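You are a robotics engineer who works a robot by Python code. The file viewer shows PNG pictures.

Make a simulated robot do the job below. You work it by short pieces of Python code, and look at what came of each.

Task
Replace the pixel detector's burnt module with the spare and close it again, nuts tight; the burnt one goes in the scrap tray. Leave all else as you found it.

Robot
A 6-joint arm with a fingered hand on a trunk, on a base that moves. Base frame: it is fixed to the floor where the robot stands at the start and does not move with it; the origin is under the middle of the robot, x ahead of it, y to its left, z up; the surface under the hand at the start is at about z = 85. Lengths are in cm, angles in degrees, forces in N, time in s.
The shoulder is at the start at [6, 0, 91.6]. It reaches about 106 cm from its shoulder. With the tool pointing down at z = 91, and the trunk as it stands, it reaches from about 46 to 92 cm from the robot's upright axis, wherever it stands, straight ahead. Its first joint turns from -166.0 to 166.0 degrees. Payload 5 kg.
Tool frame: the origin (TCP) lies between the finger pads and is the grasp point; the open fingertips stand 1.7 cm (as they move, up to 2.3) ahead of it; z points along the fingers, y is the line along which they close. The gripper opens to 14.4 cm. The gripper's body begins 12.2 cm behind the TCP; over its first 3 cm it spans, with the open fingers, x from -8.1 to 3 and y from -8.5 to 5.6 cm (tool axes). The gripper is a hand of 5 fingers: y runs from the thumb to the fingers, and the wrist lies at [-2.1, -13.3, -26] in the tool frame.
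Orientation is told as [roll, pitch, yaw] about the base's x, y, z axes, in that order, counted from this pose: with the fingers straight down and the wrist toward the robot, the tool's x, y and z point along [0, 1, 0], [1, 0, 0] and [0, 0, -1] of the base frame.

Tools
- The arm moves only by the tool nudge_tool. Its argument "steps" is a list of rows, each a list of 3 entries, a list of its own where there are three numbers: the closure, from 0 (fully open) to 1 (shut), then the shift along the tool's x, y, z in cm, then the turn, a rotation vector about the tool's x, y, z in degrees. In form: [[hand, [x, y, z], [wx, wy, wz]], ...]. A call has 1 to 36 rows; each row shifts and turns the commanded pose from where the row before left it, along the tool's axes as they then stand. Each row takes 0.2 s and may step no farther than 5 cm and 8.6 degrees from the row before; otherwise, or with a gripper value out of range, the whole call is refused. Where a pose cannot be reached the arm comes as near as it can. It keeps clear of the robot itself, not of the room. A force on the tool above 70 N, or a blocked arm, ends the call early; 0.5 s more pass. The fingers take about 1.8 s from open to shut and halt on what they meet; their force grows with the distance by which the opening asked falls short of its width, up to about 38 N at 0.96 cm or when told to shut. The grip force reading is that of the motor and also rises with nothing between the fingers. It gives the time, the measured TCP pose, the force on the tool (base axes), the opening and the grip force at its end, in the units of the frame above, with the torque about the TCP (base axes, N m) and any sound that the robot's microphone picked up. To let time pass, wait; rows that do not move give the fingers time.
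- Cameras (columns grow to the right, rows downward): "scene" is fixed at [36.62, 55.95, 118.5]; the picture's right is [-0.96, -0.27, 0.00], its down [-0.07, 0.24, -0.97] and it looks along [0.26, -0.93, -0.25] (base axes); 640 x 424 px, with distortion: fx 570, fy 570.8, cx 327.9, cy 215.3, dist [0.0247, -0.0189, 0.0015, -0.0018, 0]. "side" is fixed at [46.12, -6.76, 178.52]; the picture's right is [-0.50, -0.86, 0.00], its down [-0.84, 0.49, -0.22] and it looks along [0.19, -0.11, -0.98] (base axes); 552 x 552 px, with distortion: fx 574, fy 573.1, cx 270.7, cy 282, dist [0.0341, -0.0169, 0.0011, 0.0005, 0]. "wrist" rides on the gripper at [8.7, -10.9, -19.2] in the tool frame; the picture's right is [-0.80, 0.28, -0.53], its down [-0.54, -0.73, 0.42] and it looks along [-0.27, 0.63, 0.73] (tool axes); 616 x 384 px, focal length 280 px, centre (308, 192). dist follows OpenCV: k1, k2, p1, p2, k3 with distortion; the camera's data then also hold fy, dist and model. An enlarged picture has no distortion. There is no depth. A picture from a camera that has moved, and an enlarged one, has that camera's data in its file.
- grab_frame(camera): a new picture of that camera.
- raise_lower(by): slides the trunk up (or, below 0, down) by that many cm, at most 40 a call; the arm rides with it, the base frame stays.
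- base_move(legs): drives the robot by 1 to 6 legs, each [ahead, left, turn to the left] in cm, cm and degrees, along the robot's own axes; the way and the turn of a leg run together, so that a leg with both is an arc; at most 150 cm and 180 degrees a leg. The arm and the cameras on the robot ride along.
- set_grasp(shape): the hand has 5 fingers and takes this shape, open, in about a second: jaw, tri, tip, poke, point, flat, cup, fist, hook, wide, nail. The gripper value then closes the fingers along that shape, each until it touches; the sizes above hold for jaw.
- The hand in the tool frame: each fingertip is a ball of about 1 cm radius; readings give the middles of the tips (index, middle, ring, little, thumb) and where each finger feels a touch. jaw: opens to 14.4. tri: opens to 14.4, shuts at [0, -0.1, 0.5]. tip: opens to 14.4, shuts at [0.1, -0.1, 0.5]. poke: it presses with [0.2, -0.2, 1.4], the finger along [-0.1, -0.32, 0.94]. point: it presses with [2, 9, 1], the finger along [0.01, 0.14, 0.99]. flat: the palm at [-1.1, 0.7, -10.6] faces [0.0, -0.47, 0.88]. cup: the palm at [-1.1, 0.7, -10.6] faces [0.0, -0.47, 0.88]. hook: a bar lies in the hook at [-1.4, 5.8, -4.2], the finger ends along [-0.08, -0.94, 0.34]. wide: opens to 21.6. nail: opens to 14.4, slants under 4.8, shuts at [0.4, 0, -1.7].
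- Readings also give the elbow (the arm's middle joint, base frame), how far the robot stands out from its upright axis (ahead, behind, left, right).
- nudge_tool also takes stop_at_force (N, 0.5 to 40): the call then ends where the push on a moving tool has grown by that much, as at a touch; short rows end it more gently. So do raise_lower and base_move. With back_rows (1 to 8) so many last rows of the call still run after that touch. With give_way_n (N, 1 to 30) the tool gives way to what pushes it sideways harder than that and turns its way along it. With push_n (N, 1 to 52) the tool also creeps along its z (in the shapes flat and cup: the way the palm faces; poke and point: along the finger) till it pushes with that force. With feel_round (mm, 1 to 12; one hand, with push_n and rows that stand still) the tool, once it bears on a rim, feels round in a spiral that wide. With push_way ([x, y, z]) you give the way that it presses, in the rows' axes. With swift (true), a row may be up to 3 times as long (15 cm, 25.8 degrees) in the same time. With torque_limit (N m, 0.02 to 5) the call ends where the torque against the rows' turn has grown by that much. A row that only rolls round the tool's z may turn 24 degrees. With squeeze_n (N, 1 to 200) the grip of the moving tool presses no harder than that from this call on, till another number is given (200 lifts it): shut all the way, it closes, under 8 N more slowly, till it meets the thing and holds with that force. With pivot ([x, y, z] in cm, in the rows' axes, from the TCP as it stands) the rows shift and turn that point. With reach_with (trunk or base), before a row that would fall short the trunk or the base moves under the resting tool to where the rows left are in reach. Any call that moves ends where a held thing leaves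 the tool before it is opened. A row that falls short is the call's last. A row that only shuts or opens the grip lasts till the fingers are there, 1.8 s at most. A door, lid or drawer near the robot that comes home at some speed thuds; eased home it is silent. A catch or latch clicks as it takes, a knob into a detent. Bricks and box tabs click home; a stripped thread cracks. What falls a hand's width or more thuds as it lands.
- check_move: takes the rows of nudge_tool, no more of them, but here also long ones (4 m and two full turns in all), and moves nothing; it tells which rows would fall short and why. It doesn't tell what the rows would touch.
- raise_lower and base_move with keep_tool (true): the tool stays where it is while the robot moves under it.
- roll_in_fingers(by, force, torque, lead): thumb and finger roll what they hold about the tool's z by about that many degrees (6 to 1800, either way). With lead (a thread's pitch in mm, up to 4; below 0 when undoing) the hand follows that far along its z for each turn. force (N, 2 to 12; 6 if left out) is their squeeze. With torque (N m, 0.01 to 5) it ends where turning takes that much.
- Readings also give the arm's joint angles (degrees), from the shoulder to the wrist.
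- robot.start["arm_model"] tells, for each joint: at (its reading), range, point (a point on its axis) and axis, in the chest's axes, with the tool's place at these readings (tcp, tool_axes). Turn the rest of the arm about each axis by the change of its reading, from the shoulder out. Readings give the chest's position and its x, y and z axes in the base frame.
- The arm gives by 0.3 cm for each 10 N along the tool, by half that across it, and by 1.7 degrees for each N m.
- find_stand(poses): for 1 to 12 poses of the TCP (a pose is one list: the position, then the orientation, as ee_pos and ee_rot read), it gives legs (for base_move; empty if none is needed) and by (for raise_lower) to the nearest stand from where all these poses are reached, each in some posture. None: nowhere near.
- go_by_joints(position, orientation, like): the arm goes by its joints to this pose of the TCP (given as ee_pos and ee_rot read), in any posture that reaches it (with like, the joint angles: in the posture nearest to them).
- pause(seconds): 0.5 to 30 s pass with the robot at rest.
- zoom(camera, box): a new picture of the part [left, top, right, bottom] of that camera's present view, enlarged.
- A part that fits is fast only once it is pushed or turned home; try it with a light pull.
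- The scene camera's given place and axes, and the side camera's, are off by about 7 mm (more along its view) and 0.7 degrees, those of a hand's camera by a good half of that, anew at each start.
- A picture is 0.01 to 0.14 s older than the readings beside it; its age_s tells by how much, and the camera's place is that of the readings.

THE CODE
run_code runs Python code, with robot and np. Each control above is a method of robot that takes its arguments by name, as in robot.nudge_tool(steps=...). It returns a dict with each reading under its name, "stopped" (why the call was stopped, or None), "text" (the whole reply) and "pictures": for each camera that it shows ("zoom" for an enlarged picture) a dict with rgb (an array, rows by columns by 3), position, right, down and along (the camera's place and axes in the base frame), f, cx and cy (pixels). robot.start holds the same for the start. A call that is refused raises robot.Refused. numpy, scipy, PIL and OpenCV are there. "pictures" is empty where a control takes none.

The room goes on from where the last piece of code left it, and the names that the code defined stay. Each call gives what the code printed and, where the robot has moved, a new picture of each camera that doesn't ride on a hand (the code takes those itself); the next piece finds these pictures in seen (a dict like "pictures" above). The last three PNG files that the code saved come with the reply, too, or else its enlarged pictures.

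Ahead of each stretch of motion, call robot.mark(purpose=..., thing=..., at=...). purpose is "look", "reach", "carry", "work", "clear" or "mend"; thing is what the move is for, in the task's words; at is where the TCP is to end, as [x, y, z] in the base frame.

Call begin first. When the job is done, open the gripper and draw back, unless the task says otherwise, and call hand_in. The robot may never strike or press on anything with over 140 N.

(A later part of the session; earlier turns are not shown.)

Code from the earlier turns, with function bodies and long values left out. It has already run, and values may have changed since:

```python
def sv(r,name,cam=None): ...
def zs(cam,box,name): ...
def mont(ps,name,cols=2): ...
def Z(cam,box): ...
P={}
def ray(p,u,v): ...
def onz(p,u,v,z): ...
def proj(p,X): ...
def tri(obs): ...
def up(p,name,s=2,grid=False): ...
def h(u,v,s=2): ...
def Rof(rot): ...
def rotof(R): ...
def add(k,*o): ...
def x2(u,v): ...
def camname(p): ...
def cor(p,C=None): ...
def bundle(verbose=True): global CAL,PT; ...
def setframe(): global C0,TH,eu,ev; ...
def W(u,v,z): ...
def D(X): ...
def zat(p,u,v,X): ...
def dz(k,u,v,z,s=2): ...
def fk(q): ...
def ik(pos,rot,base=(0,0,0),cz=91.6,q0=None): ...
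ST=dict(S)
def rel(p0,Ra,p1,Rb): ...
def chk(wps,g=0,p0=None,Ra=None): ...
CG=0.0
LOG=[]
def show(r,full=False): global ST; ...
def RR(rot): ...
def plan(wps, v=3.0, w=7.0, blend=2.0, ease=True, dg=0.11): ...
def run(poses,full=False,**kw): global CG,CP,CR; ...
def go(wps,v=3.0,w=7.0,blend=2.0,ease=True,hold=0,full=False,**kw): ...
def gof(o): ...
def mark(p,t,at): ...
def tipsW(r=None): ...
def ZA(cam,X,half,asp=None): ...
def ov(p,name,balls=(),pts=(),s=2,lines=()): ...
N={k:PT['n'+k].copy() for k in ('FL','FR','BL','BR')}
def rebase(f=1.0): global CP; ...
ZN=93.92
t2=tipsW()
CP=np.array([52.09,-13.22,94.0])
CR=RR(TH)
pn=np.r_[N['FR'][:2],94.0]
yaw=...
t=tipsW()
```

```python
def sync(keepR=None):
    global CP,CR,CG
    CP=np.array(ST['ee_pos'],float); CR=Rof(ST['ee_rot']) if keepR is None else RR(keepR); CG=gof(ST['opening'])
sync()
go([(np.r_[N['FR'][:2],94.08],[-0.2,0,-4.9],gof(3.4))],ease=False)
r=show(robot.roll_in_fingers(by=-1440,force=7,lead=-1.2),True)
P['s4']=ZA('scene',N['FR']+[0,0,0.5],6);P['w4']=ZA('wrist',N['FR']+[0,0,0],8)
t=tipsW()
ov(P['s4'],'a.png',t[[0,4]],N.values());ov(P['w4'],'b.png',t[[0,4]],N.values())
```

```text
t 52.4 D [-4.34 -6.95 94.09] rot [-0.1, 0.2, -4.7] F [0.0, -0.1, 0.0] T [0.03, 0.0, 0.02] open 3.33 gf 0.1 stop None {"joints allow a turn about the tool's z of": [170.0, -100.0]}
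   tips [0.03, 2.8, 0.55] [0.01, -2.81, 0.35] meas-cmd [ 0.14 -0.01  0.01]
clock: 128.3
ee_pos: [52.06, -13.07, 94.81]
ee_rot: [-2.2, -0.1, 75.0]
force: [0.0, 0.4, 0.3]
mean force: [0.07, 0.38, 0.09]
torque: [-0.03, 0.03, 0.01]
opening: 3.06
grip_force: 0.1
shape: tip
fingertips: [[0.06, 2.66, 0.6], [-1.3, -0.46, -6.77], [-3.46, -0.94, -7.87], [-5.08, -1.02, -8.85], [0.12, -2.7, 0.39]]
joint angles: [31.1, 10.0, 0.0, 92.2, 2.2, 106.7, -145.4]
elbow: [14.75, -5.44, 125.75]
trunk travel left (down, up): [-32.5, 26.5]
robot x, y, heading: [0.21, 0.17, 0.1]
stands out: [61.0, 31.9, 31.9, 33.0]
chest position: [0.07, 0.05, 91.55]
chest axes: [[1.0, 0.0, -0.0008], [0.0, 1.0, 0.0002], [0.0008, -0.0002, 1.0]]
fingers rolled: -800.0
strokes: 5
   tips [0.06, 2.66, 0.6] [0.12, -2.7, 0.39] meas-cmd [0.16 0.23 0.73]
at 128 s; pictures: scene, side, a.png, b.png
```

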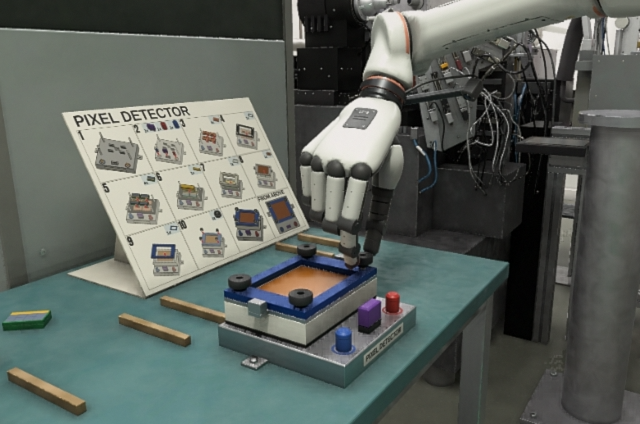

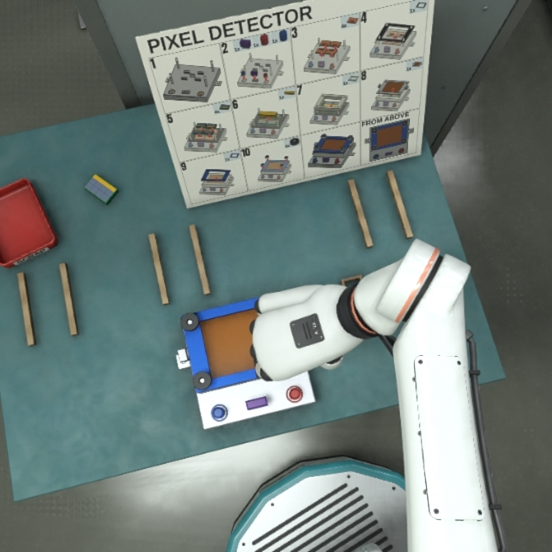

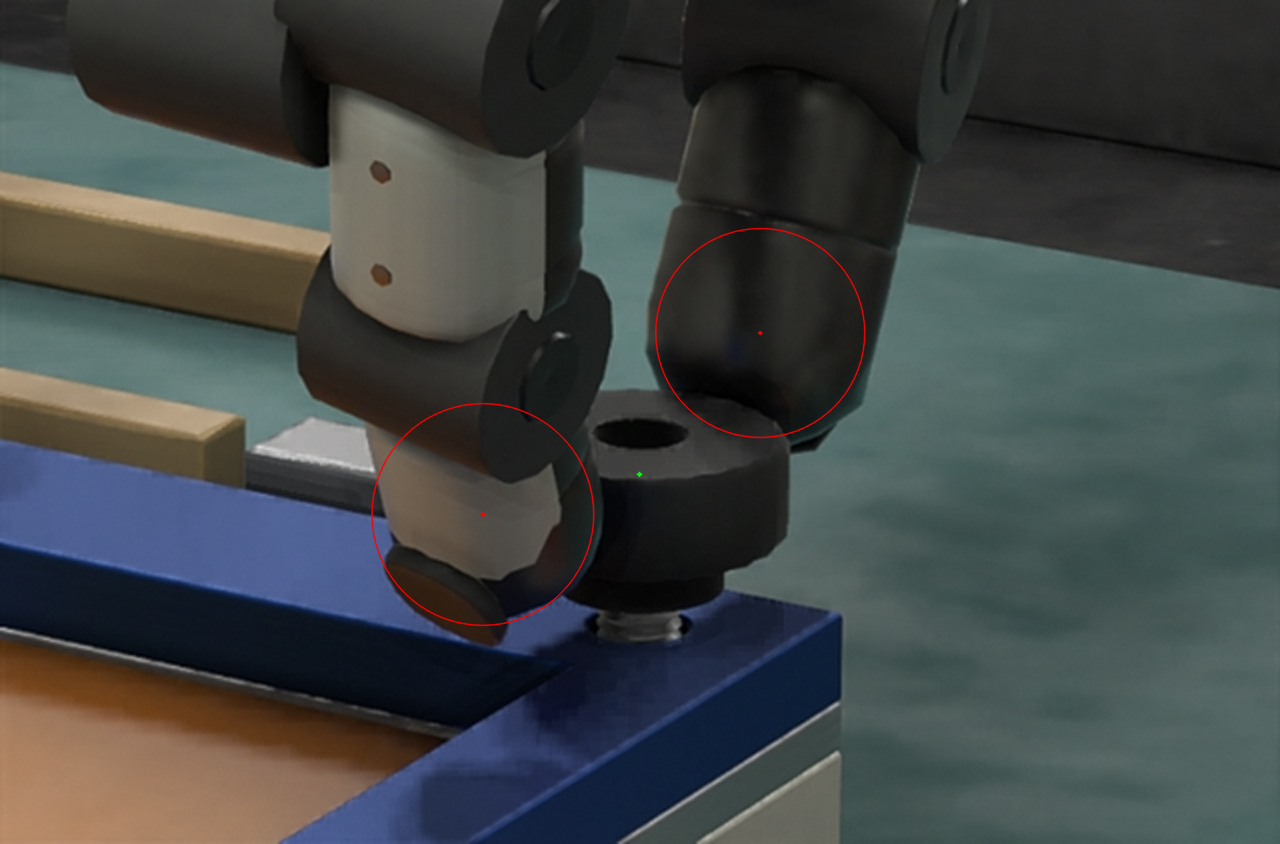

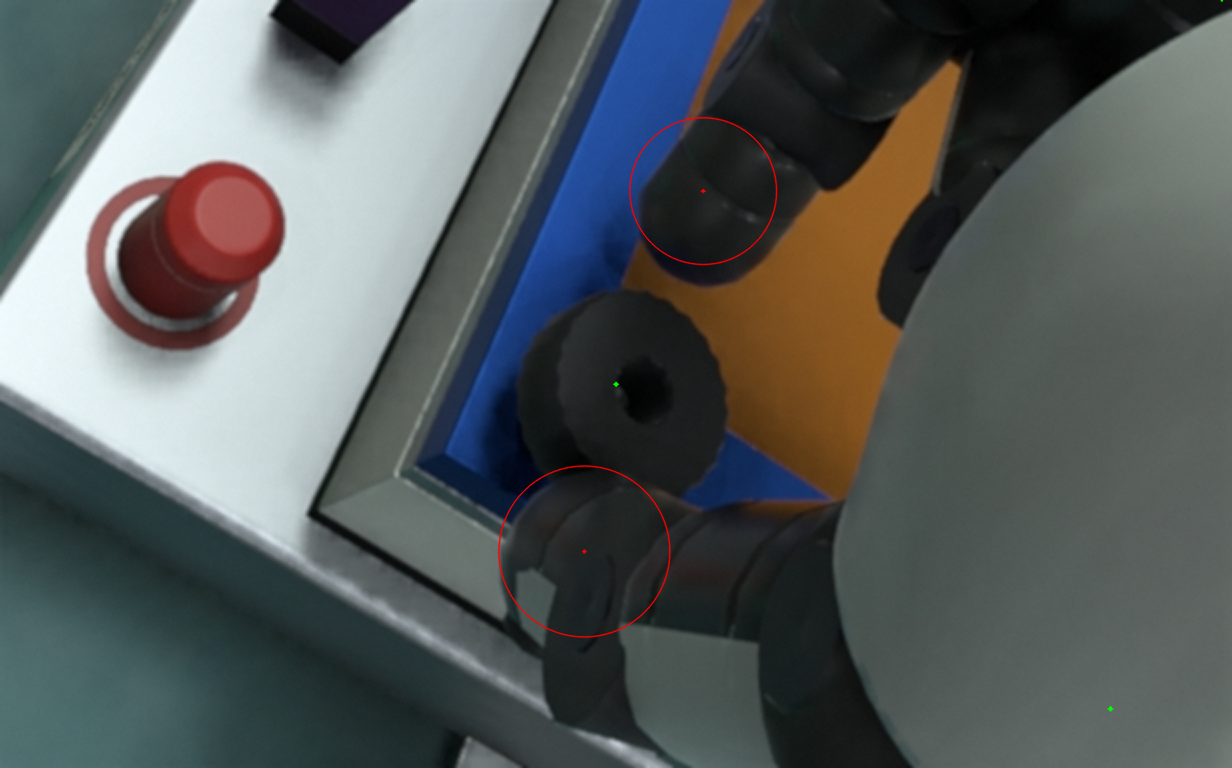

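```python
import time
print(LOG[-1]['text'])
for k in N:
    q=np.array([19,-16,121,-9,44,-16.]); out=[]
    for y in (-17,-50,-80,-110,-130): q,e=ik(N[k]+[0,0,.4],[0,0,y],q0=q); out.append((y,np.round(q).astype(int).tolist(),e))
    q=np.array([19,-16,121,-9,44,-16.])
    for y in (20,50,75,95): q,e=ik(N[k]+[0,0,.4],[0,0,y],q0=q); out.append((y,np.round(q).astype(int).tolist(),e))
    print(k); [print('  ',o) for o in out]
```

```text
clock: 128.3
ee_pos: [52.06, -13.07, 94.81]
ee_rot: [-2.2, -0.1, 75.0]
force: [0.0, 0.4, 0.3]
mean force: [0.07, 0.38, 0.09]
torque: [-0.03, 0.03, 0.01]
opening: 3.06
grip_force: 0.1
shape: tip
fingertips: [[0.06, 2.66, 0.6], [-1.3, -0.46, -6.77], [-3.46, -0.94, -7.87], [-5.08, -1.02, -8.85], [0.12, -2.7, 0.39]]
joint angles: [31.1, 10.0, 0.0, 92.2, 2.2, 106.7, -145.4]
elbow: [14.75, -5.44, 125.75]
trunk travel left (down, up): [-32.5, 26.5]
robot x, y, heading: [0.21, 0.17, 0.1]
stands out: [61.0, 31.9, 31.9, 33.0]
chest position: [0.07, 0.05, 91.55]
chest axes: [[1.0, 0.0, -0.0008], [0.0, 1.0, 0.0002], [0.0008, -0.0002, 1.0]]
fingers rolled: -800.0
strokes: 5
FL
   (-17, [-3, -13, 118, -31, 48, 18], 0.0)
   (-50, [-13, -6, 111, -58, 72, 57], 0.0)
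   (-80, [-16, 4, 100, -67, 98, 73], 0.0)
   (-110, [-14, 15, 86, -74, 124, 82], 0.0)
   (-130, [-12, 22, 77, -78, 141, 84], 0.0)
   (20, [10, -9, 115, 12, 52, -57], 0.0)
   (50, [15, 0, 105, 17, 74, -100], 0.0)
   (75, [15, 9, 94, 9, 95, -127], 0.0)
   (95, [14, 17, 85, -2, 112, -148], 0.0)
FR
   (-17, [19, -16, 121, -9, 45, -15], 0.0)
   (-50, [7, -14, 119, -48, 59, 42], 0.0)
   (-80, [1, -5, 110, -63, 85, 66], 0.0)
   (-110, [0, 6, 98, -70, 110, 79], 0.0)
   (-130, [2, 13, 89, -73, 126, 84], 0.0)
   (20, [30, -8, 113, 17, 64, -83], 0.0)
   (50, [33, 3, 102, 13, 88, -119], 0.0)
   (75, [31, 12, 91, 1, 108, -145], 0.0)
   (95, [28, 18, 83, -13, 124, -167], 0.0)
BL
   (-17, [1, 1, 104, -27, 47, 12], 0.0)
   (-50, [-7, 7, 97, -55, 70, 52], 0.0)
   (-80, [-11, 17, 84, -67, 98, 68], 0.0)
   (-110, [-10, 29, 67, -78, 128, 72], 0.0)
   (-130, [-8, 38, 53, -93, 155, 66], 0.0)
   (20, [11, 5, 100, 12, 53, -58], 0.0)
   (50, [15, 14, 88, 15, 77, -99], 0.0)
   (75, [16, 24, 74, 6, 101, -127], 0.0)
   (95, [14, 33, 61, -7, 121, -150], 0.0)
BR
   (-17, [19, -2, 107, -10, 44, -14], 0.0)
   (-50, [9, 0, 105, -47, 58, 40], 0.0)
   (-80, [4, 9, 95, -63, 84, 63], 0.0)
   (-110, [3, 20, 80, -72, 113, 73], 0.0)
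   (-130, [4, 29, 68, -79, 133, 74], 0.0)
   (20, [28, 6, 98, 16, 63, -80], 0.0)
   (50, [30, 17, 85, 12, 89, -115], 0.0)
   (75, [29, 27, 70, -1, 113, -143], 0.0)
   (95, [27, 35, 58, -18, 134, -168], 0.0)
at 128 s; pictures: none, as the robot has not moved
```

```python
def prof(n):
    w=np.r_[.4,.8,np.ones(n-4),.8,.4]; return np.cumsum(w)/w.sum()
def yawof(R): return rotof(R)[2]
def swing(p,y0,y1,g,n): return [(p,RR(y0+(y1-y0)*t),g) for t in prof(n)]
GO=gof(3.6); YA,YB=-90.,70.
def nut_h(k,show_=None):
    # height of the nut's top from the dark hole in the scene camera
    p=ZA('scene',N[k]+[0,0,.6],2.6); 
    if show_: ov(p,show_,pts=[N[k]+[0,0,d] for d in (0,.5,1)],s=1)
    return p
def undo(k,ztop,pull=.22,first=False,ya=None,yb=None):
    ya=YA if ya is None else ya; yb=YB if yb is None else yb
    p=np.r_[N[k][:2],ztop+.3]; y0=yawof(CR)
    ps=[]
    if CG>GO+.02: ps.append((CP,CR,GO))
    ps.append((p,RR(y0),GO))
    if abs(y0-ya)>1: ps+=swing(p,y0,ya,GO,max(4,int(np.ceil(abs(y0-ya)/21+1.6))))
    ps+=[(p,RR(ya),1.0)]+swing(p,ya,yb,1.0,int(np.ceil(abs(yb-ya)/15+1.6)))
    if pull: ps+=[(p+[0,0,pull],RR(yb),1.0)]*4
    return run(ps,squeeze_n=8)
sync()
zt=94.12
r=undo('FR',zt); 
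a=nut_h('FR','a.png'); ov(ZA('wrist',N['FR'],8),'b.png',tipsW()[[0,4]],N.values())
```

```text
t 136.7 D [-4.46 -7.01 94.43] rot [-0.3, 0.0, 70.2] F [3.3, 0.4, -1.9] T [0.04, -0.04, -0.03] open 2.12 gf 7.9 stop None {'mean force': [3.54, 0.4, -1.97], 'touch': [[-0.11, 1.38, 0.62], None, None, None, [0.09, -1.39, 0.53]], "joints allow a turn about the tool's z of": [240.0, -30.0]}
   tips [0.12, 2.24, 0.62] [-0.03, -2.2, 0.39] meas-cmd [ 0.01 -0.04 -0.21]
at 137 s; pictures: scene, side, a.png, b.png
```

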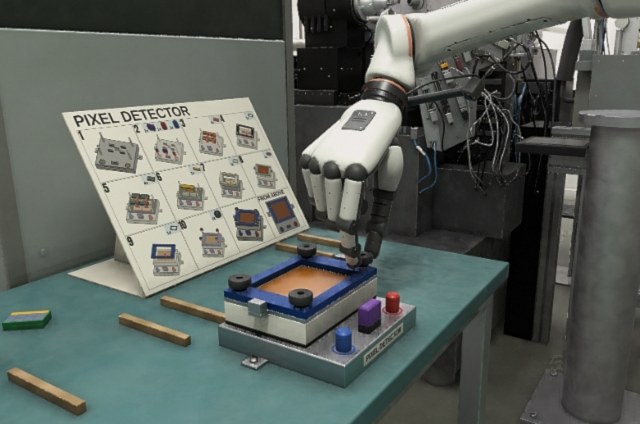

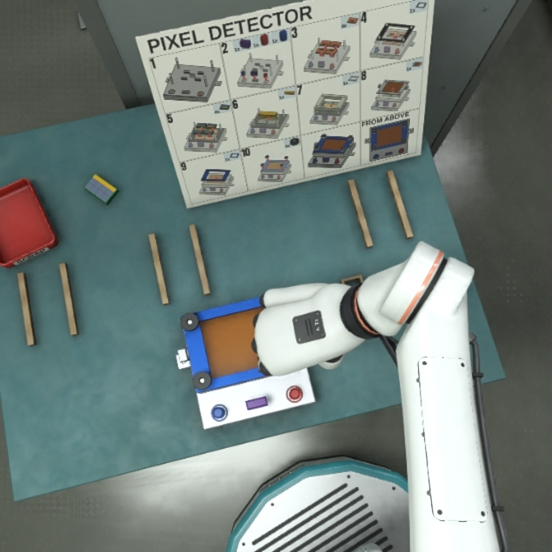

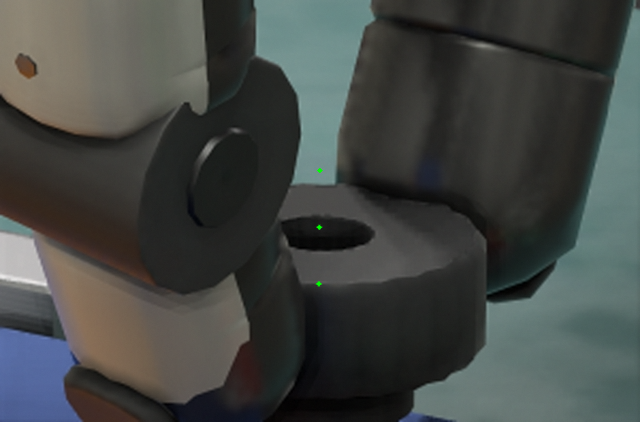

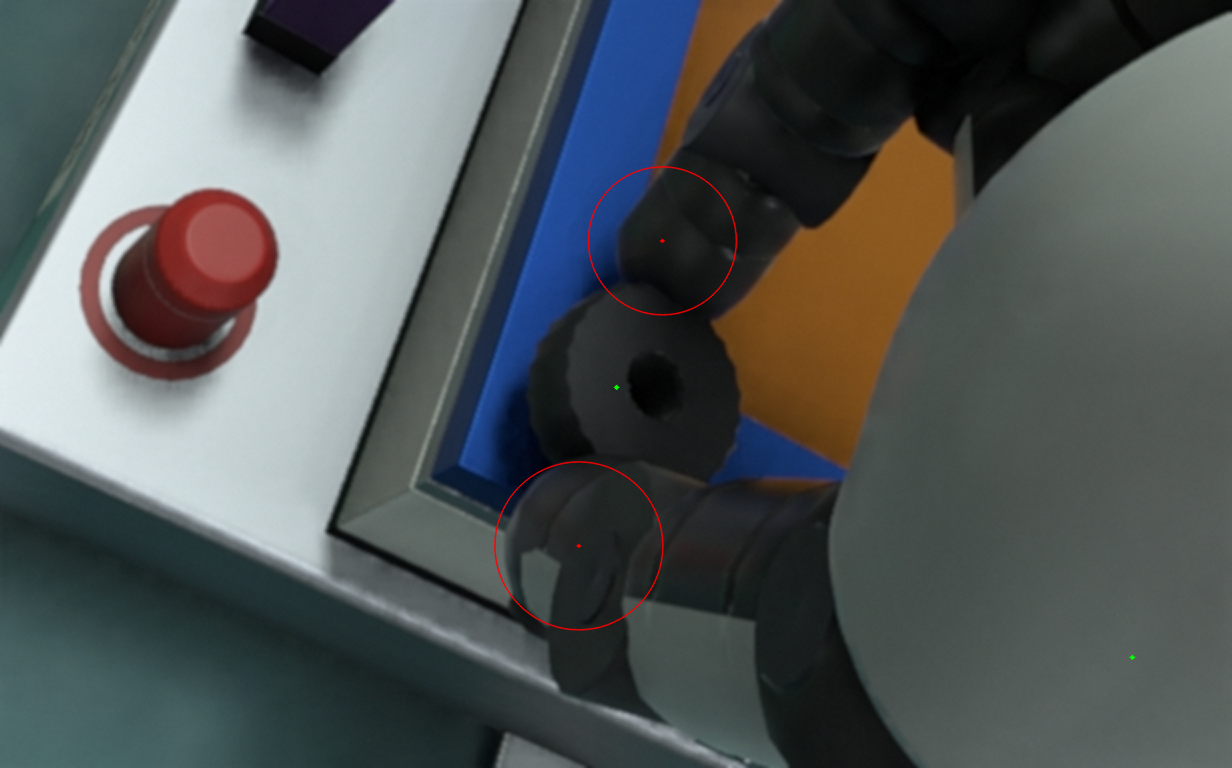

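```python
N['FR'][:2]+=[.05,0]
ims=[]
for i in range(4):
    zt+=.055
    r=undo('FR',zt,pull=.28)
    ims.append(ov(nut_h('FR'),None,pts=[PT['nFR']+[0,0,d] for d in (0,.5,1)],s=1))
    if r['stopped'] or r['mean force'][2]>-1.0: break
mont(ims,'a.png'); print(zt)
```

```text
t 146.5 D [-4.43 -6.95 94.8 ] rot [-0.2, 0.0, 70.2] F [0.4, 0.8, 0.7] T [0.02, 0.0, 0.0] open 2.31 gf 8.7 stop None {'mean force': [0.23, -0.1, -0.04], 'touch': [[0.07, 1.39, 0.48], None, None, None, [-0.05, -1.29, 0.31]], "joints allow a turn about the tool's z of": [240.0, -30.0]}
   tips [-0.03, 2.09, 0.49] [-0.05, -2.03, 0.29] meas-cmd [-0.    0.01  0.04]
94.17500000000001
at 147 s; pictures: scene, side, a.png
```

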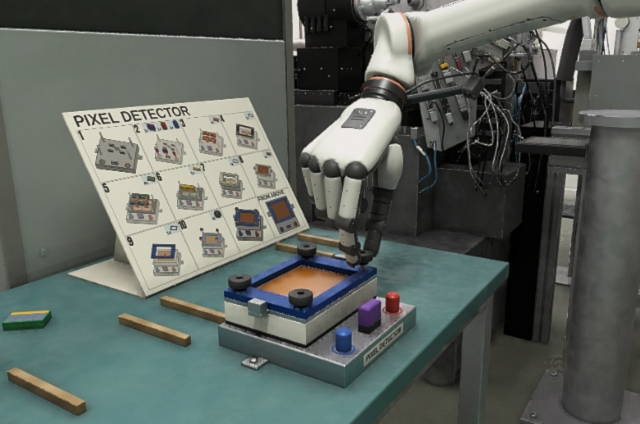

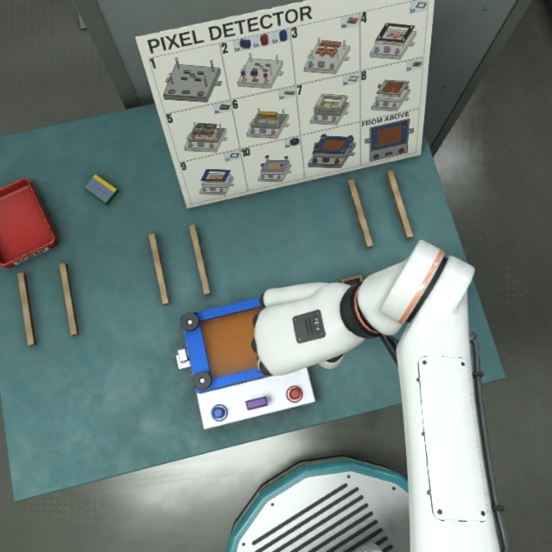

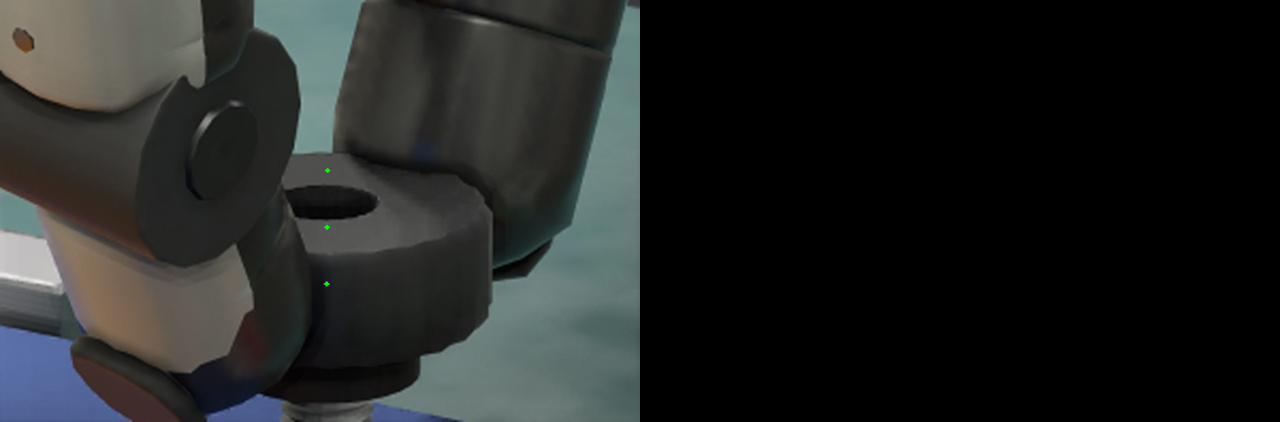

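```python
PARK={'FR':W(-3,-16.5,85.1),'BR':W(-3,-22,85.1),'FL':W(-3,20,85.1),'BL':W(-3,25.5,85.1)}
pk=PARK['FR']; mark('carry','front right nut',[*pk[:2],86.96])
p0=CP.copy()
ps=plan([(p0+[0,0,1.4],70,1)],v=.7,ease=False)
run(ps)
go([(p0+[0,0,2.8],65,1),(np.r_[(p0[:2]+2*pk[:2])/3,96.3],20,1),(np.r_[pk[:2],92],-10,1),(np.r_[pk[:2],87.6],-20,1)],v=2.5,w=8)
go([(np.r_[pk[:2],86.7],-20,1)],v=.3,ease=False,stop_at_force=2,full=True)
P['w5']=ZA('wrist',pk+[0,0,1.5],10); ov(P['w5'],'a.png',tipsW()[[0,4]],[pk+[0,0,1.5]])
```

```text
t 147.5 D [-4.45 -6.98 96.07] rot [-0.2, 0.0, 70.2] F [0.2, 0.3, 0.4] T [0.01, 0.0, -0.01] open 2.31 gf 7.8 stop None {'touch': [[0.07, 1.41, 0.46], None, None, None, [-0.1, -1.23, 0.43]], "joints allow a turn about the tool's z of": [230.0, -20.0]}
   tips [-0.03, 2.09, 0.49] [-0.05, -2.03, 0.29] meas-cmd [-0.03 -0.01 -0.09]
t 150.7 D [ -3.08 -16.42  87.52] rot [0.2, -0.3, -19.7] F [0.4, 0.5, 0.4] T [-0.02, -0.05, -0.01] open 2.31 gf 8.5 stop None {'touch': [[0.12, 1.44, 0.62], None, None, None, [-0.09, -1.3, 0.48]], "joints allow a turn about the tool's z of": [0.0, -110.0]}
   tips [-0.03, 2.09, 0.49] [-0.05, -2.03, 0.29] meas-cmd [-0.05  0.09 -0.08]
clock: 151.7
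ee_pos: [50.56, -22.85, 86.78]
ee_rot: [0.1, -0.3, -20.1]
force: [0.8, -0.8, 1.8]
torque: [-0.01, 0.0, 0.0]
opening: 2.35
grip_force: 8.0
shape: tip
fingertips: [[0.16, 2.15, 0.53], [-1.26, -0.22, -8.45], [-3.58, -0.56, -9.32], [-5.3, -0.67, -10.01], [-0.09, -2.17, 0.43]]
touch: [[0.1, 1.33, 0.44], -, -, -, [-0.18, -1.33, 0.42]]
joint angles: [33.1, -8.7, 0.0, 124.6, 8.4, 33.0, -33.6]
elbow: [4.74, 0.85, 127.26]
joints allow a turn about the tool's z of: [0.0, -110.0]
trunk travel left (down, up): [-32.5, 26.5]
robot x, y, heading: [0.21, 0.17, 0.1]
stands out: [56.8, 31.9, 31.9, 32.3]
chest position: [0.03, 0.05, 91.55]
chest axes: [[1.0, 0.0, -0.0003], [0.0, 1.0, 0.0001], [0.0003, -0.0001, 1.0]]
   tips [0.16, 2.15, 0.53] [-0.09, -2.17, 0.43] meas-cmd [-0.   -0.01  0.08]
at 152 s; pictures: scene, side, a.png
```

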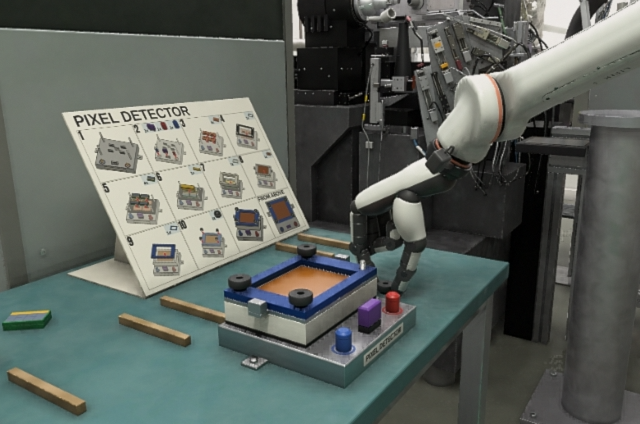

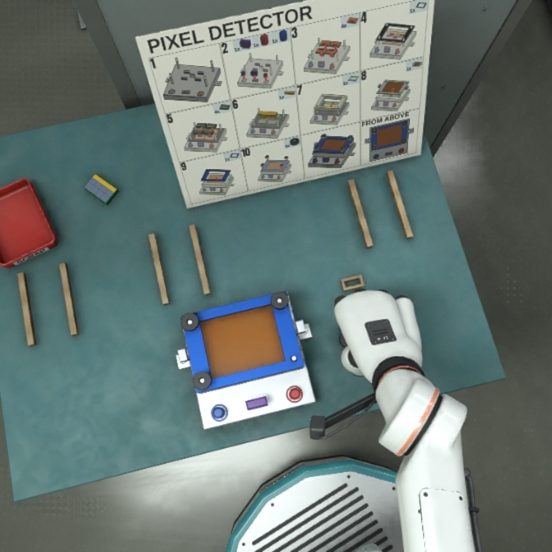

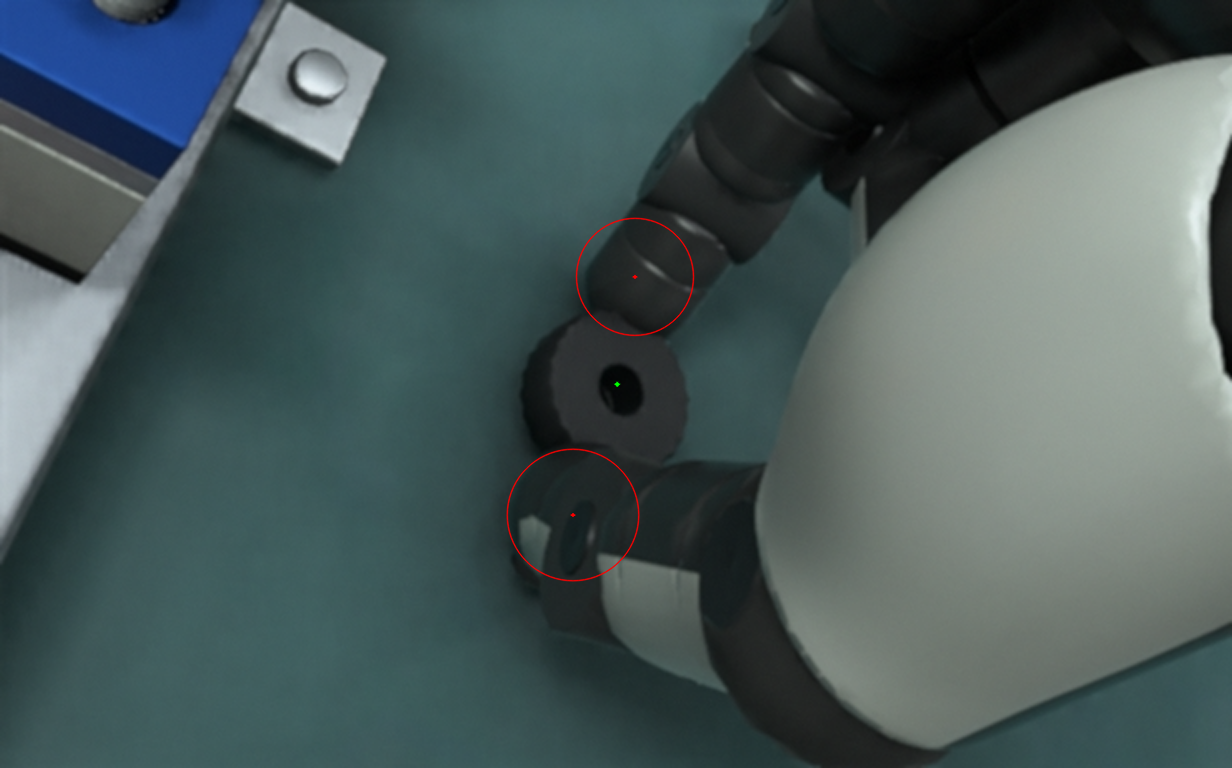

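```python
ov(ZA('scene',pk+[0,0,1.5],4),'c.png',tipsW()[[0,4]],[pk+[0,0,1.5],pk],s=1)
mark('clear','front right nut',[*pk[:2],91])
run([(CP+[0,0,.1],CR,gof(4.2))])
def nut_approach(k,via,y=None):
    y=YA if y is None else y
    mark('reach',NAME[k],[*N[k][:2],94.05])
    go(via+[(np.r_[N[k][:2],97.5],y,gof(4.2)),(np.r_[N[k][:2],95.3],y,gof(4.2))],v=2.8,w=8,blend=2.5)
    return go([(np.r_[N[k][:2],94.06],y,gof(4.2))],v=.45,ease=False,stop_at_force=5)
NAME={'FR':'front right nut','BR':'back right nut','FL':'front left nut','BL':'back left nut'}
N['BR'][:2]+=[.05,0];N['FL'][:2]+=[.05,0];N['BL'][:2]+=[.05,0]
nut_approach('BR',[(np.r_[pk[:2],90],-22,gof(4.2)),(np.r_[pk[:2]+[1,1],97],-40,gof(4.2))])
P['s6']=ZA('scene',N['BR']+[0,0,0.5],6);P['w6']=ZA('wrist',N['BR']+[0,0,0],12)
t6=tipsW()
ov(P['s6'],'a.png',t6[[0,4]],N.values());ov(P['w6'],'b.png',t6[[0,4]],N.values())
```

```text
t 152.4 D [ -3.04 -16.53  86.67] rot [0.1, -0.3, -20.1] F [0.2, 0.9, 0.4] T [-0.02, 0.03, 0.02] open 2.61 gf 0.1 stop None {"joints allow a turn about the tool's z of": [0.0, -110.0]}
   tips [0.06, 2.27, 0.53] [-0.12, -2.29, 0.35] meas-cmd [-0.04 -0.02 -0.13]
t 156.1 D [ 4.34 -6.9  95.33] rot [0.2, 0.2, -89.9] F [0.1, -0.7, -1.0] T [-0.04, -0.01, 0.0] open 4.28 gf 0.0 stop None {"joints allow a turn about the tool's z of": [60.0, -180.0]}
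   tips [-0.02, 3.11, 0.43] [0.02, -3.17, 0.42] meas-cmd [-0.16  0.11  0.03]
t 157.2 D [ 4.56 -6.85 93.97] rot [0.1, 0.2, -89.9] F [-0.3, 0.2, -0.7] T [-0.01, -0.01, 0.01] open 4.28 gf 0.1 stop None {"joints allow a turn about the tool's z of": [60.0, -180.0]}
   tips [-0.02, 3.11, 0.43] [0.02, -3.17, 0.42] meas-cmd [ 0.07  0.09 -0.09]
at 157 s; pictures: scene, side, c.png, a.png, b.png
```

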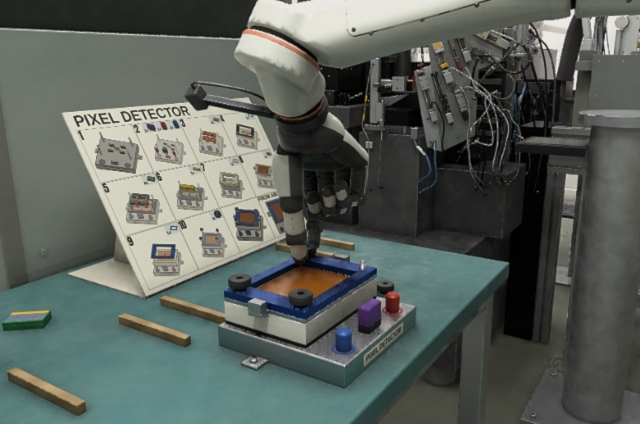

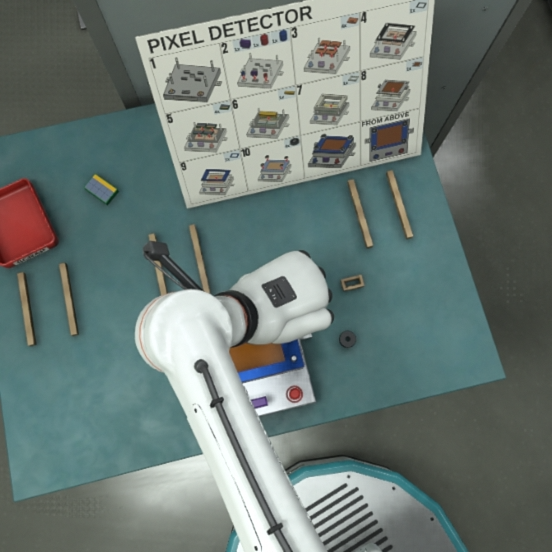

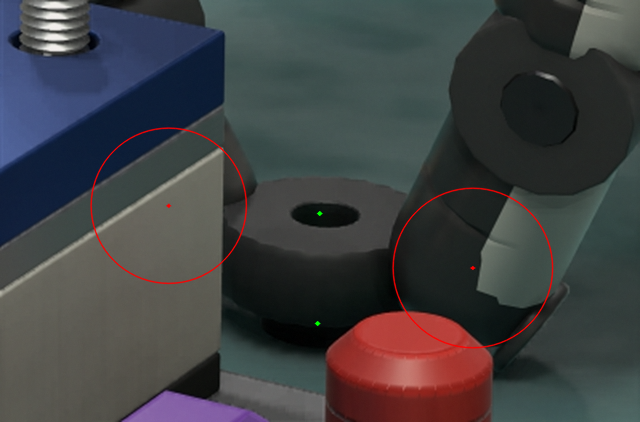

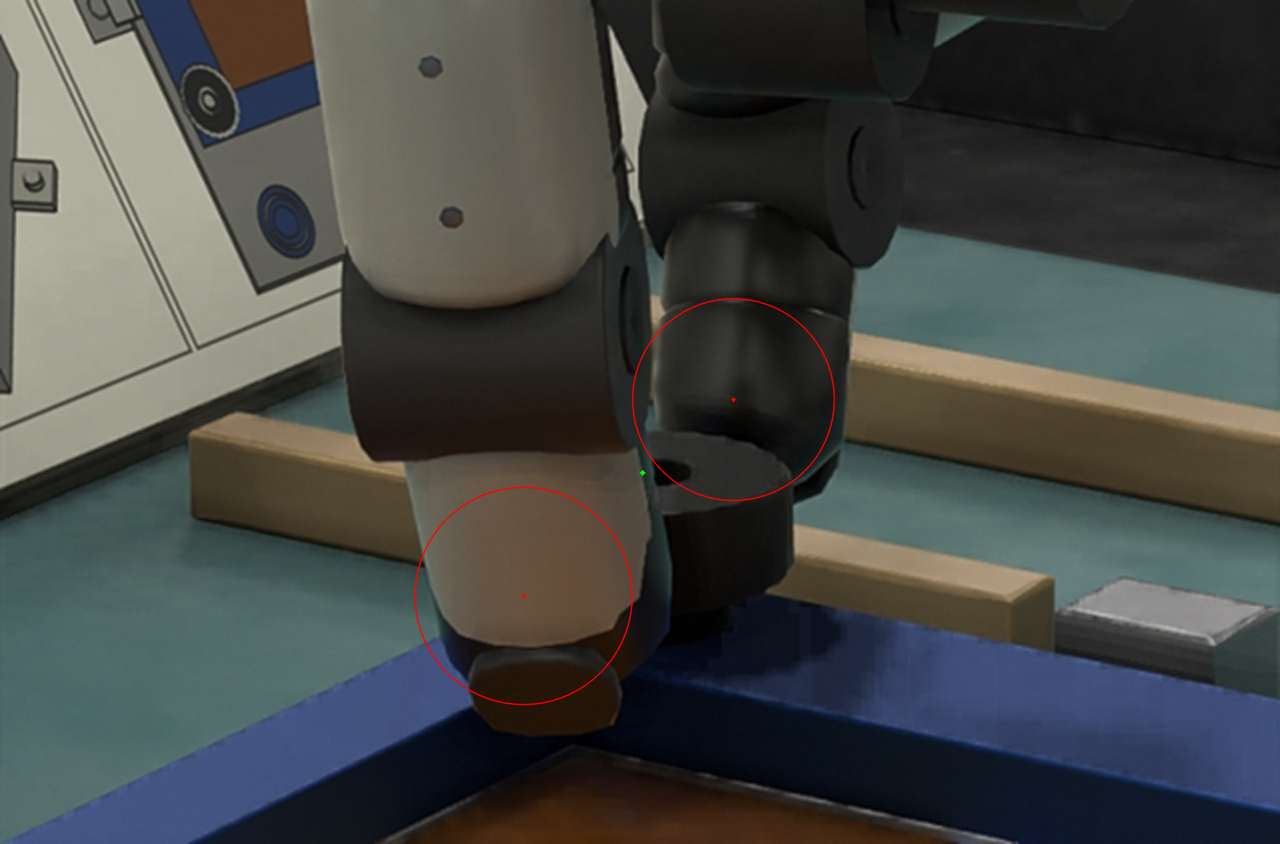

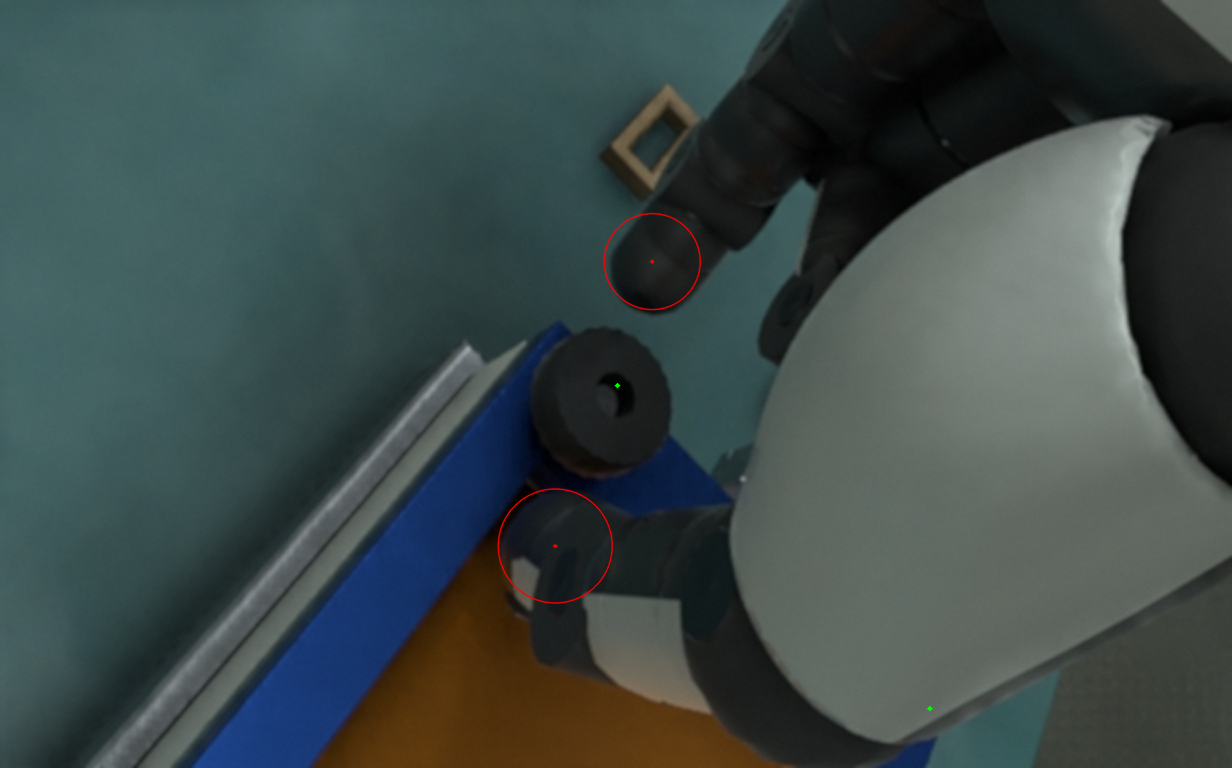

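```python
YA,YB=-95.,75.
def undo_all(k,n=9,start=0):
    mark('work',NAME[k],[*N[k][:2],94.7])
    for i in range(start,n):
        ztop=93.72+i*.057
        r=undo(k,max(ztop,93.88),pull=.3 if i>=8 else 0,ya=(yawof(CR) if i==0 else None))
        if r['stopped']: break
    return r
r=undo_all('BR',3)
ov(nut_h('BR'),'a.png',pts=[PT['nBR']+[0,0,d] for d in (0,.5,1)],s=1)
```

```text
t 161.8 D [ 4.57 -6.98 94.3 ] rot [-0.5, -0.2, 75.0] F [2.6, 0.5, 1.5] T [-0.01, 0.01, -0.03] open 2.35 gf 7.5 stop None {'touch': [[-0.01, 1.37, 0.76], None, None, None, [0.01, -1.15, 0.6]], "joints allow a turn about the tool's z of": [220.0, -20.0]}
   tips [0.06, 2.14, 0.55] [-0.1, -2.12, 0.33] meas-cmd [ 0.04 -0.04  0.12]
t 170.5 D [ 4.61 -6.99 94.3 ] rot [-1.0, -0.2, 75.2] F [1.7, 2.2, 1.2] T [0.02, -0.06, -0.03] open 2.23 gf 8.0 stop None {'touch': [[0.08, 1.43, 0.62], None, None, None, [-0.16, -1.23, 0.61]], "joints allow a turn about the tool's z of": [220.0, -20.0]}
   tips [-0.04, 2.25, 0.56] [-0.1, -2.12, 0.33] meas-cmd [ 0.08 -0.06  0.12]
t 178.8 D [ 4.77 -7.04 94.36] rot [-0.6, 0.0, 75.2] F [1.8, 2.8, 0.5] T [0.01, -0.04, -0.02] open 2.22 gf 8.3 stop None {'touch': [[0.23, 1.5, 0.54], None, None, None, [-0.16, -1.21, 0.47]], "joints allow a turn about the tool's z of": [220.0, -20.0]}
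   tips [0.02, 2.29, 0.67] [-0.05, -2.1, 0.44] meas-cmd [ 0.21 -0.15  0.18]
at 179 s; pictures: scene, side, a.png
```

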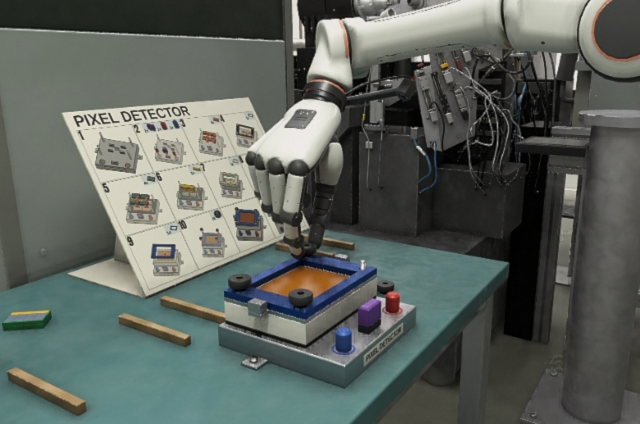

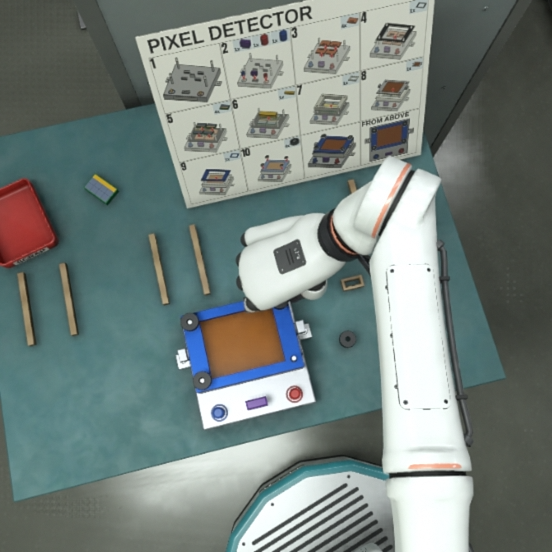

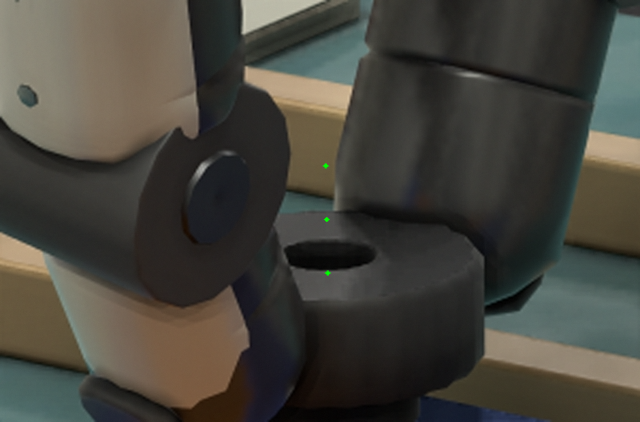

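```python
r=undo_all('BR',9,3)
ov(nut_h('BR'),'a.png',pts=[PT['nBR']+[0,0,d] for d in (0,.5,1)],s=1)
```

```text
t 187.2 D [ 4.62 -6.95 94.35] rot [-0.7, 0.1, 74.7] F [2.7, 1.0, 1.6] T [-0.01, -0.05, -0.02] open 2.29 gf 8.0 stop None {'touch': [[-0.06, 1.37, 0.61], None, None, None, [0.22, -1.27, 0.36]], "joints allow a turn about the tool's z of": [220.0, -20.0]}
   tips [0.06, 2.21, 0.64] [-0.05, -2.1, 0.44] meas-cmd [ 0.1  -0.02  0.16]
t 195.2 D [ 4.57 -6.93 94.4 ] rot [-0.5, 0.0, 74.6] F [2.1, 1.4, -0.2] T [0.02, 0.0, -0.02] open 2.03 gf 7.8 stop None {'touch': [[0.14, 1.38, 0.54], None, None, None, [-0.02, -1.19, 0.41]], "joints allow a turn about the tool's z of": [220.0, -20.0]}
   tips [0.12, 2.05, 0.57] [-0.05, -2.1, 0.44] meas-cmd [0.05 0.01 0.15]
t 203.8 D [ 4.53 -7.03 94.34] rot [-0.5, -0.2, 74.5] F [1.2, 2.5, 0.4] T [0.03, 0.0, 0.01] open 2.05 gf 7.4 stop None {'touch': [[0.16, 1.26, 0.71], None, None, None, [-0.14, -1.19, 0.36]], "joints allow a turn about the tool's z of": [220.0, -20.0]}
   tips [-0.01, 2.2, 0.6] [0.11, -2.1, 0.33] meas-cmd [-0.01 -0.07  0.04]
t 212.3 D [ 4.55 -7.06 94.47] rot [-0.7, -0.4, 74.7] F [2.4, 1.8, -0.5] T [0.0, -0.01, -0.03] open 2.34 gf 8.0 stop None {'touch': [[-0.06, 1.4, 0.5], None, None, None, [0.1, -1.36, 0.46]], "joints allow a turn about the tool's z of": [220.0, -20.0]}
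   tips [0.09, 2.14, 0.59] [0.03, -2.36, 0.41] meas-cmd [-0.   -0.11  0.11]
t 220.7 D [ 4.61 -7.14 94.53] rot [-0.6, -0.2, 74.7] F [2.3, 0.4, -1.2] T [0.04, 0.02, -0.03] open 1.99 gf 7.6 stop None {'touch': [[0.01, 1.35, 0.57], None, None, None, [-0.01, -1.21, 0.4]], "joints allow a turn about the tool's z of": [220.0, -20.0]}
   tips [-0.03, 2.22, 0.57] [-0.07, -2.01, 0.44] meas-cmd [ 0.03 -0.2   0.11]
t 229.5 D [ 4.49 -7.01 94.74] rot [-0.3, -0.1, 74.6] F [1.5, 2.0, -0.3] T [0.05, -0.03, -0.01] open 1.97 gf 7.9 stop None {'mean force': [1.18, 1.93, -0.54], 'touch': [[0.12, 1.32, 0.61], None, None, None, [-0.11, -1.41, 0.48]], "joints allow a turn about the tool's z of": [220.0, -20.0]}
   tips [0.15, 2.04, 0.62] [-0.15, -2.09, 0.43] meas-cmd [-0.04 -0.04 -0.04]
at 230 s; pictures: scene, side, a.png
```

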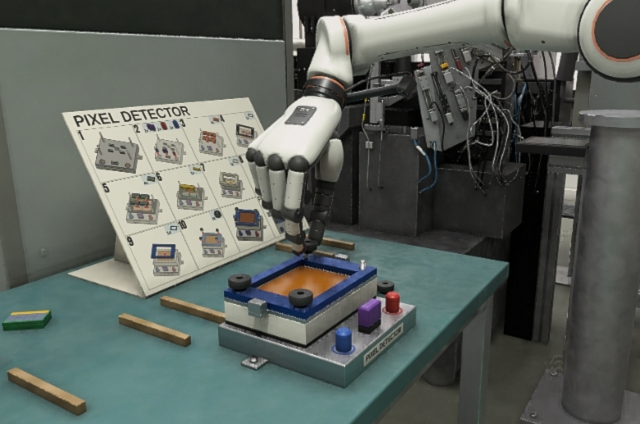

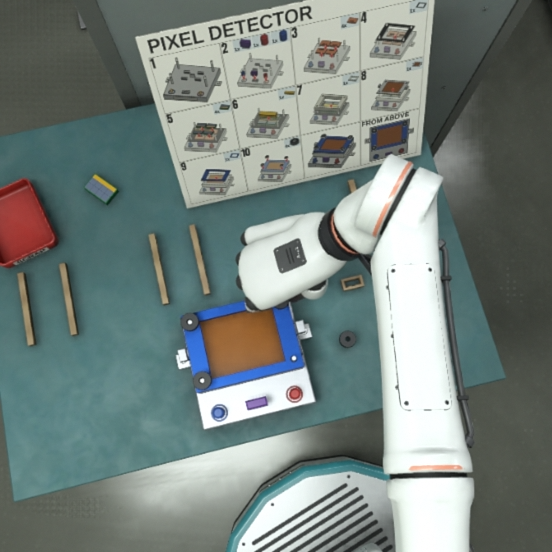

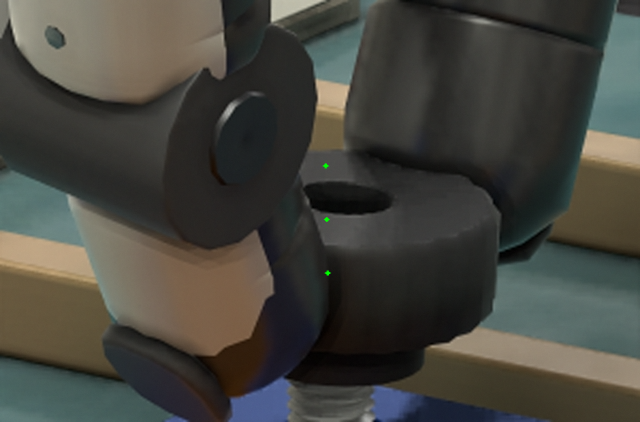

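```python
def nut_park(k,mid_z=96.5,y=-20,shift=(0,0)):
    pk=PARK[k]; mark('carry',NAME[k],[*pk[:2],86.9]); p0=CP.copy(); y0=yawof(CR)
    r=run(plan([(p0+[*shift,1.2],y0,1)],v=.6,ease=False),stop_at_force=8)
    if r['stopped']: return r
    go([(p0+[0,0,2.8],y0-5,1),(np.r_[(p0[:2]+2*pk[:2])/3,mid_z],(y0+2*y)/3+5,1),(np.r_[pk[:2],92.5],y+6,1),(np.r_[pk[:2],87.5],y,1)],v=2.5,w=8)
    return go([(np.r_[pk[:2],86.75],y,1)],v=.3,ease=False,stop_at_force=2)
r=nut_park('BR',shift=(.08,.1))
ov(ZA('wrist',PARK['BR']+[0,0,1.5],10),'a.png',tipsW()[[0,4]],[PARK['BR']+[0,0,1.5]],s=1)
ov(ZA('scene',PARK['BR']+[0,0,1.5],5),'b.png',tipsW()[[0,4]],[PARK['BR']+[0,0,1.5]],s=1)
```

```text
t 231.1 D [ 4.55 -6.95 95.9 ] rot [-0.2, 0.0, 74.5] F [-0.2, 0.3, -0.2] T [-0.02, 0.01, 0.01] open 1.95 gf 8.6 stop None {'touch': [[0.08, 1.23, 0.63], None, None, None, [-0.02, -1.42, 0.51]], "joints allow a turn about the tool's z of": [220.0, -20.0]}
   tips [0.08, 1.98, 0.61] [-0.03, -2.17, 0.33] meas-cmd [-0.05 -0.1  -0.08]
t 234.8 D [ -3.05 -22.03  87.26] rot [0.0, 0.0, -20.4] F [0.1, 0.1, 0.3] T [-0.01, 0.01, 0.0] open 2.15 gf 8.0 stop None {'touch': [[0.15, 1.16, 0.58], None, None, None, [0.0, -1.35, 0.38]], "joints allow a turn about the tool's z of": [0.0, -100.0]}
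   tips [0.08, 1.98, 0.61] [0.02, -2.31, 0.39] meas-cmd [-0.06 -0.01 -0.24]
t 236.2 D [ -3.24 -21.89  86.76] rot [0.0, -0.1, -20.4] F [0.2, 0.5, -0.7] T [0.0, 0.02, 0.0] open 2.16 gf 8.1 stop stopped in row 3: the force on the tool changed by as much as was asked; the commanded pose now lies on the row's line, as far along as the tool got {'touch': [[0.22, 1.25, 0.61], None, None, None, [0.01, -1.41, 0.4]], "joints allow a turn about the tool's z of": [0.0, -100.0], 'stopped in row 3': "the force on the tool changed by as much as was asked; the commanded pose now lies on the row's line, as far along as the tool got"}
   tips [0.08, 1.98, 0.61] [0.02, -2.31, 0.39] meas-cmd [0. 0. 0.]
at 236 s; pictures: scene, side, a.png, b.png
```

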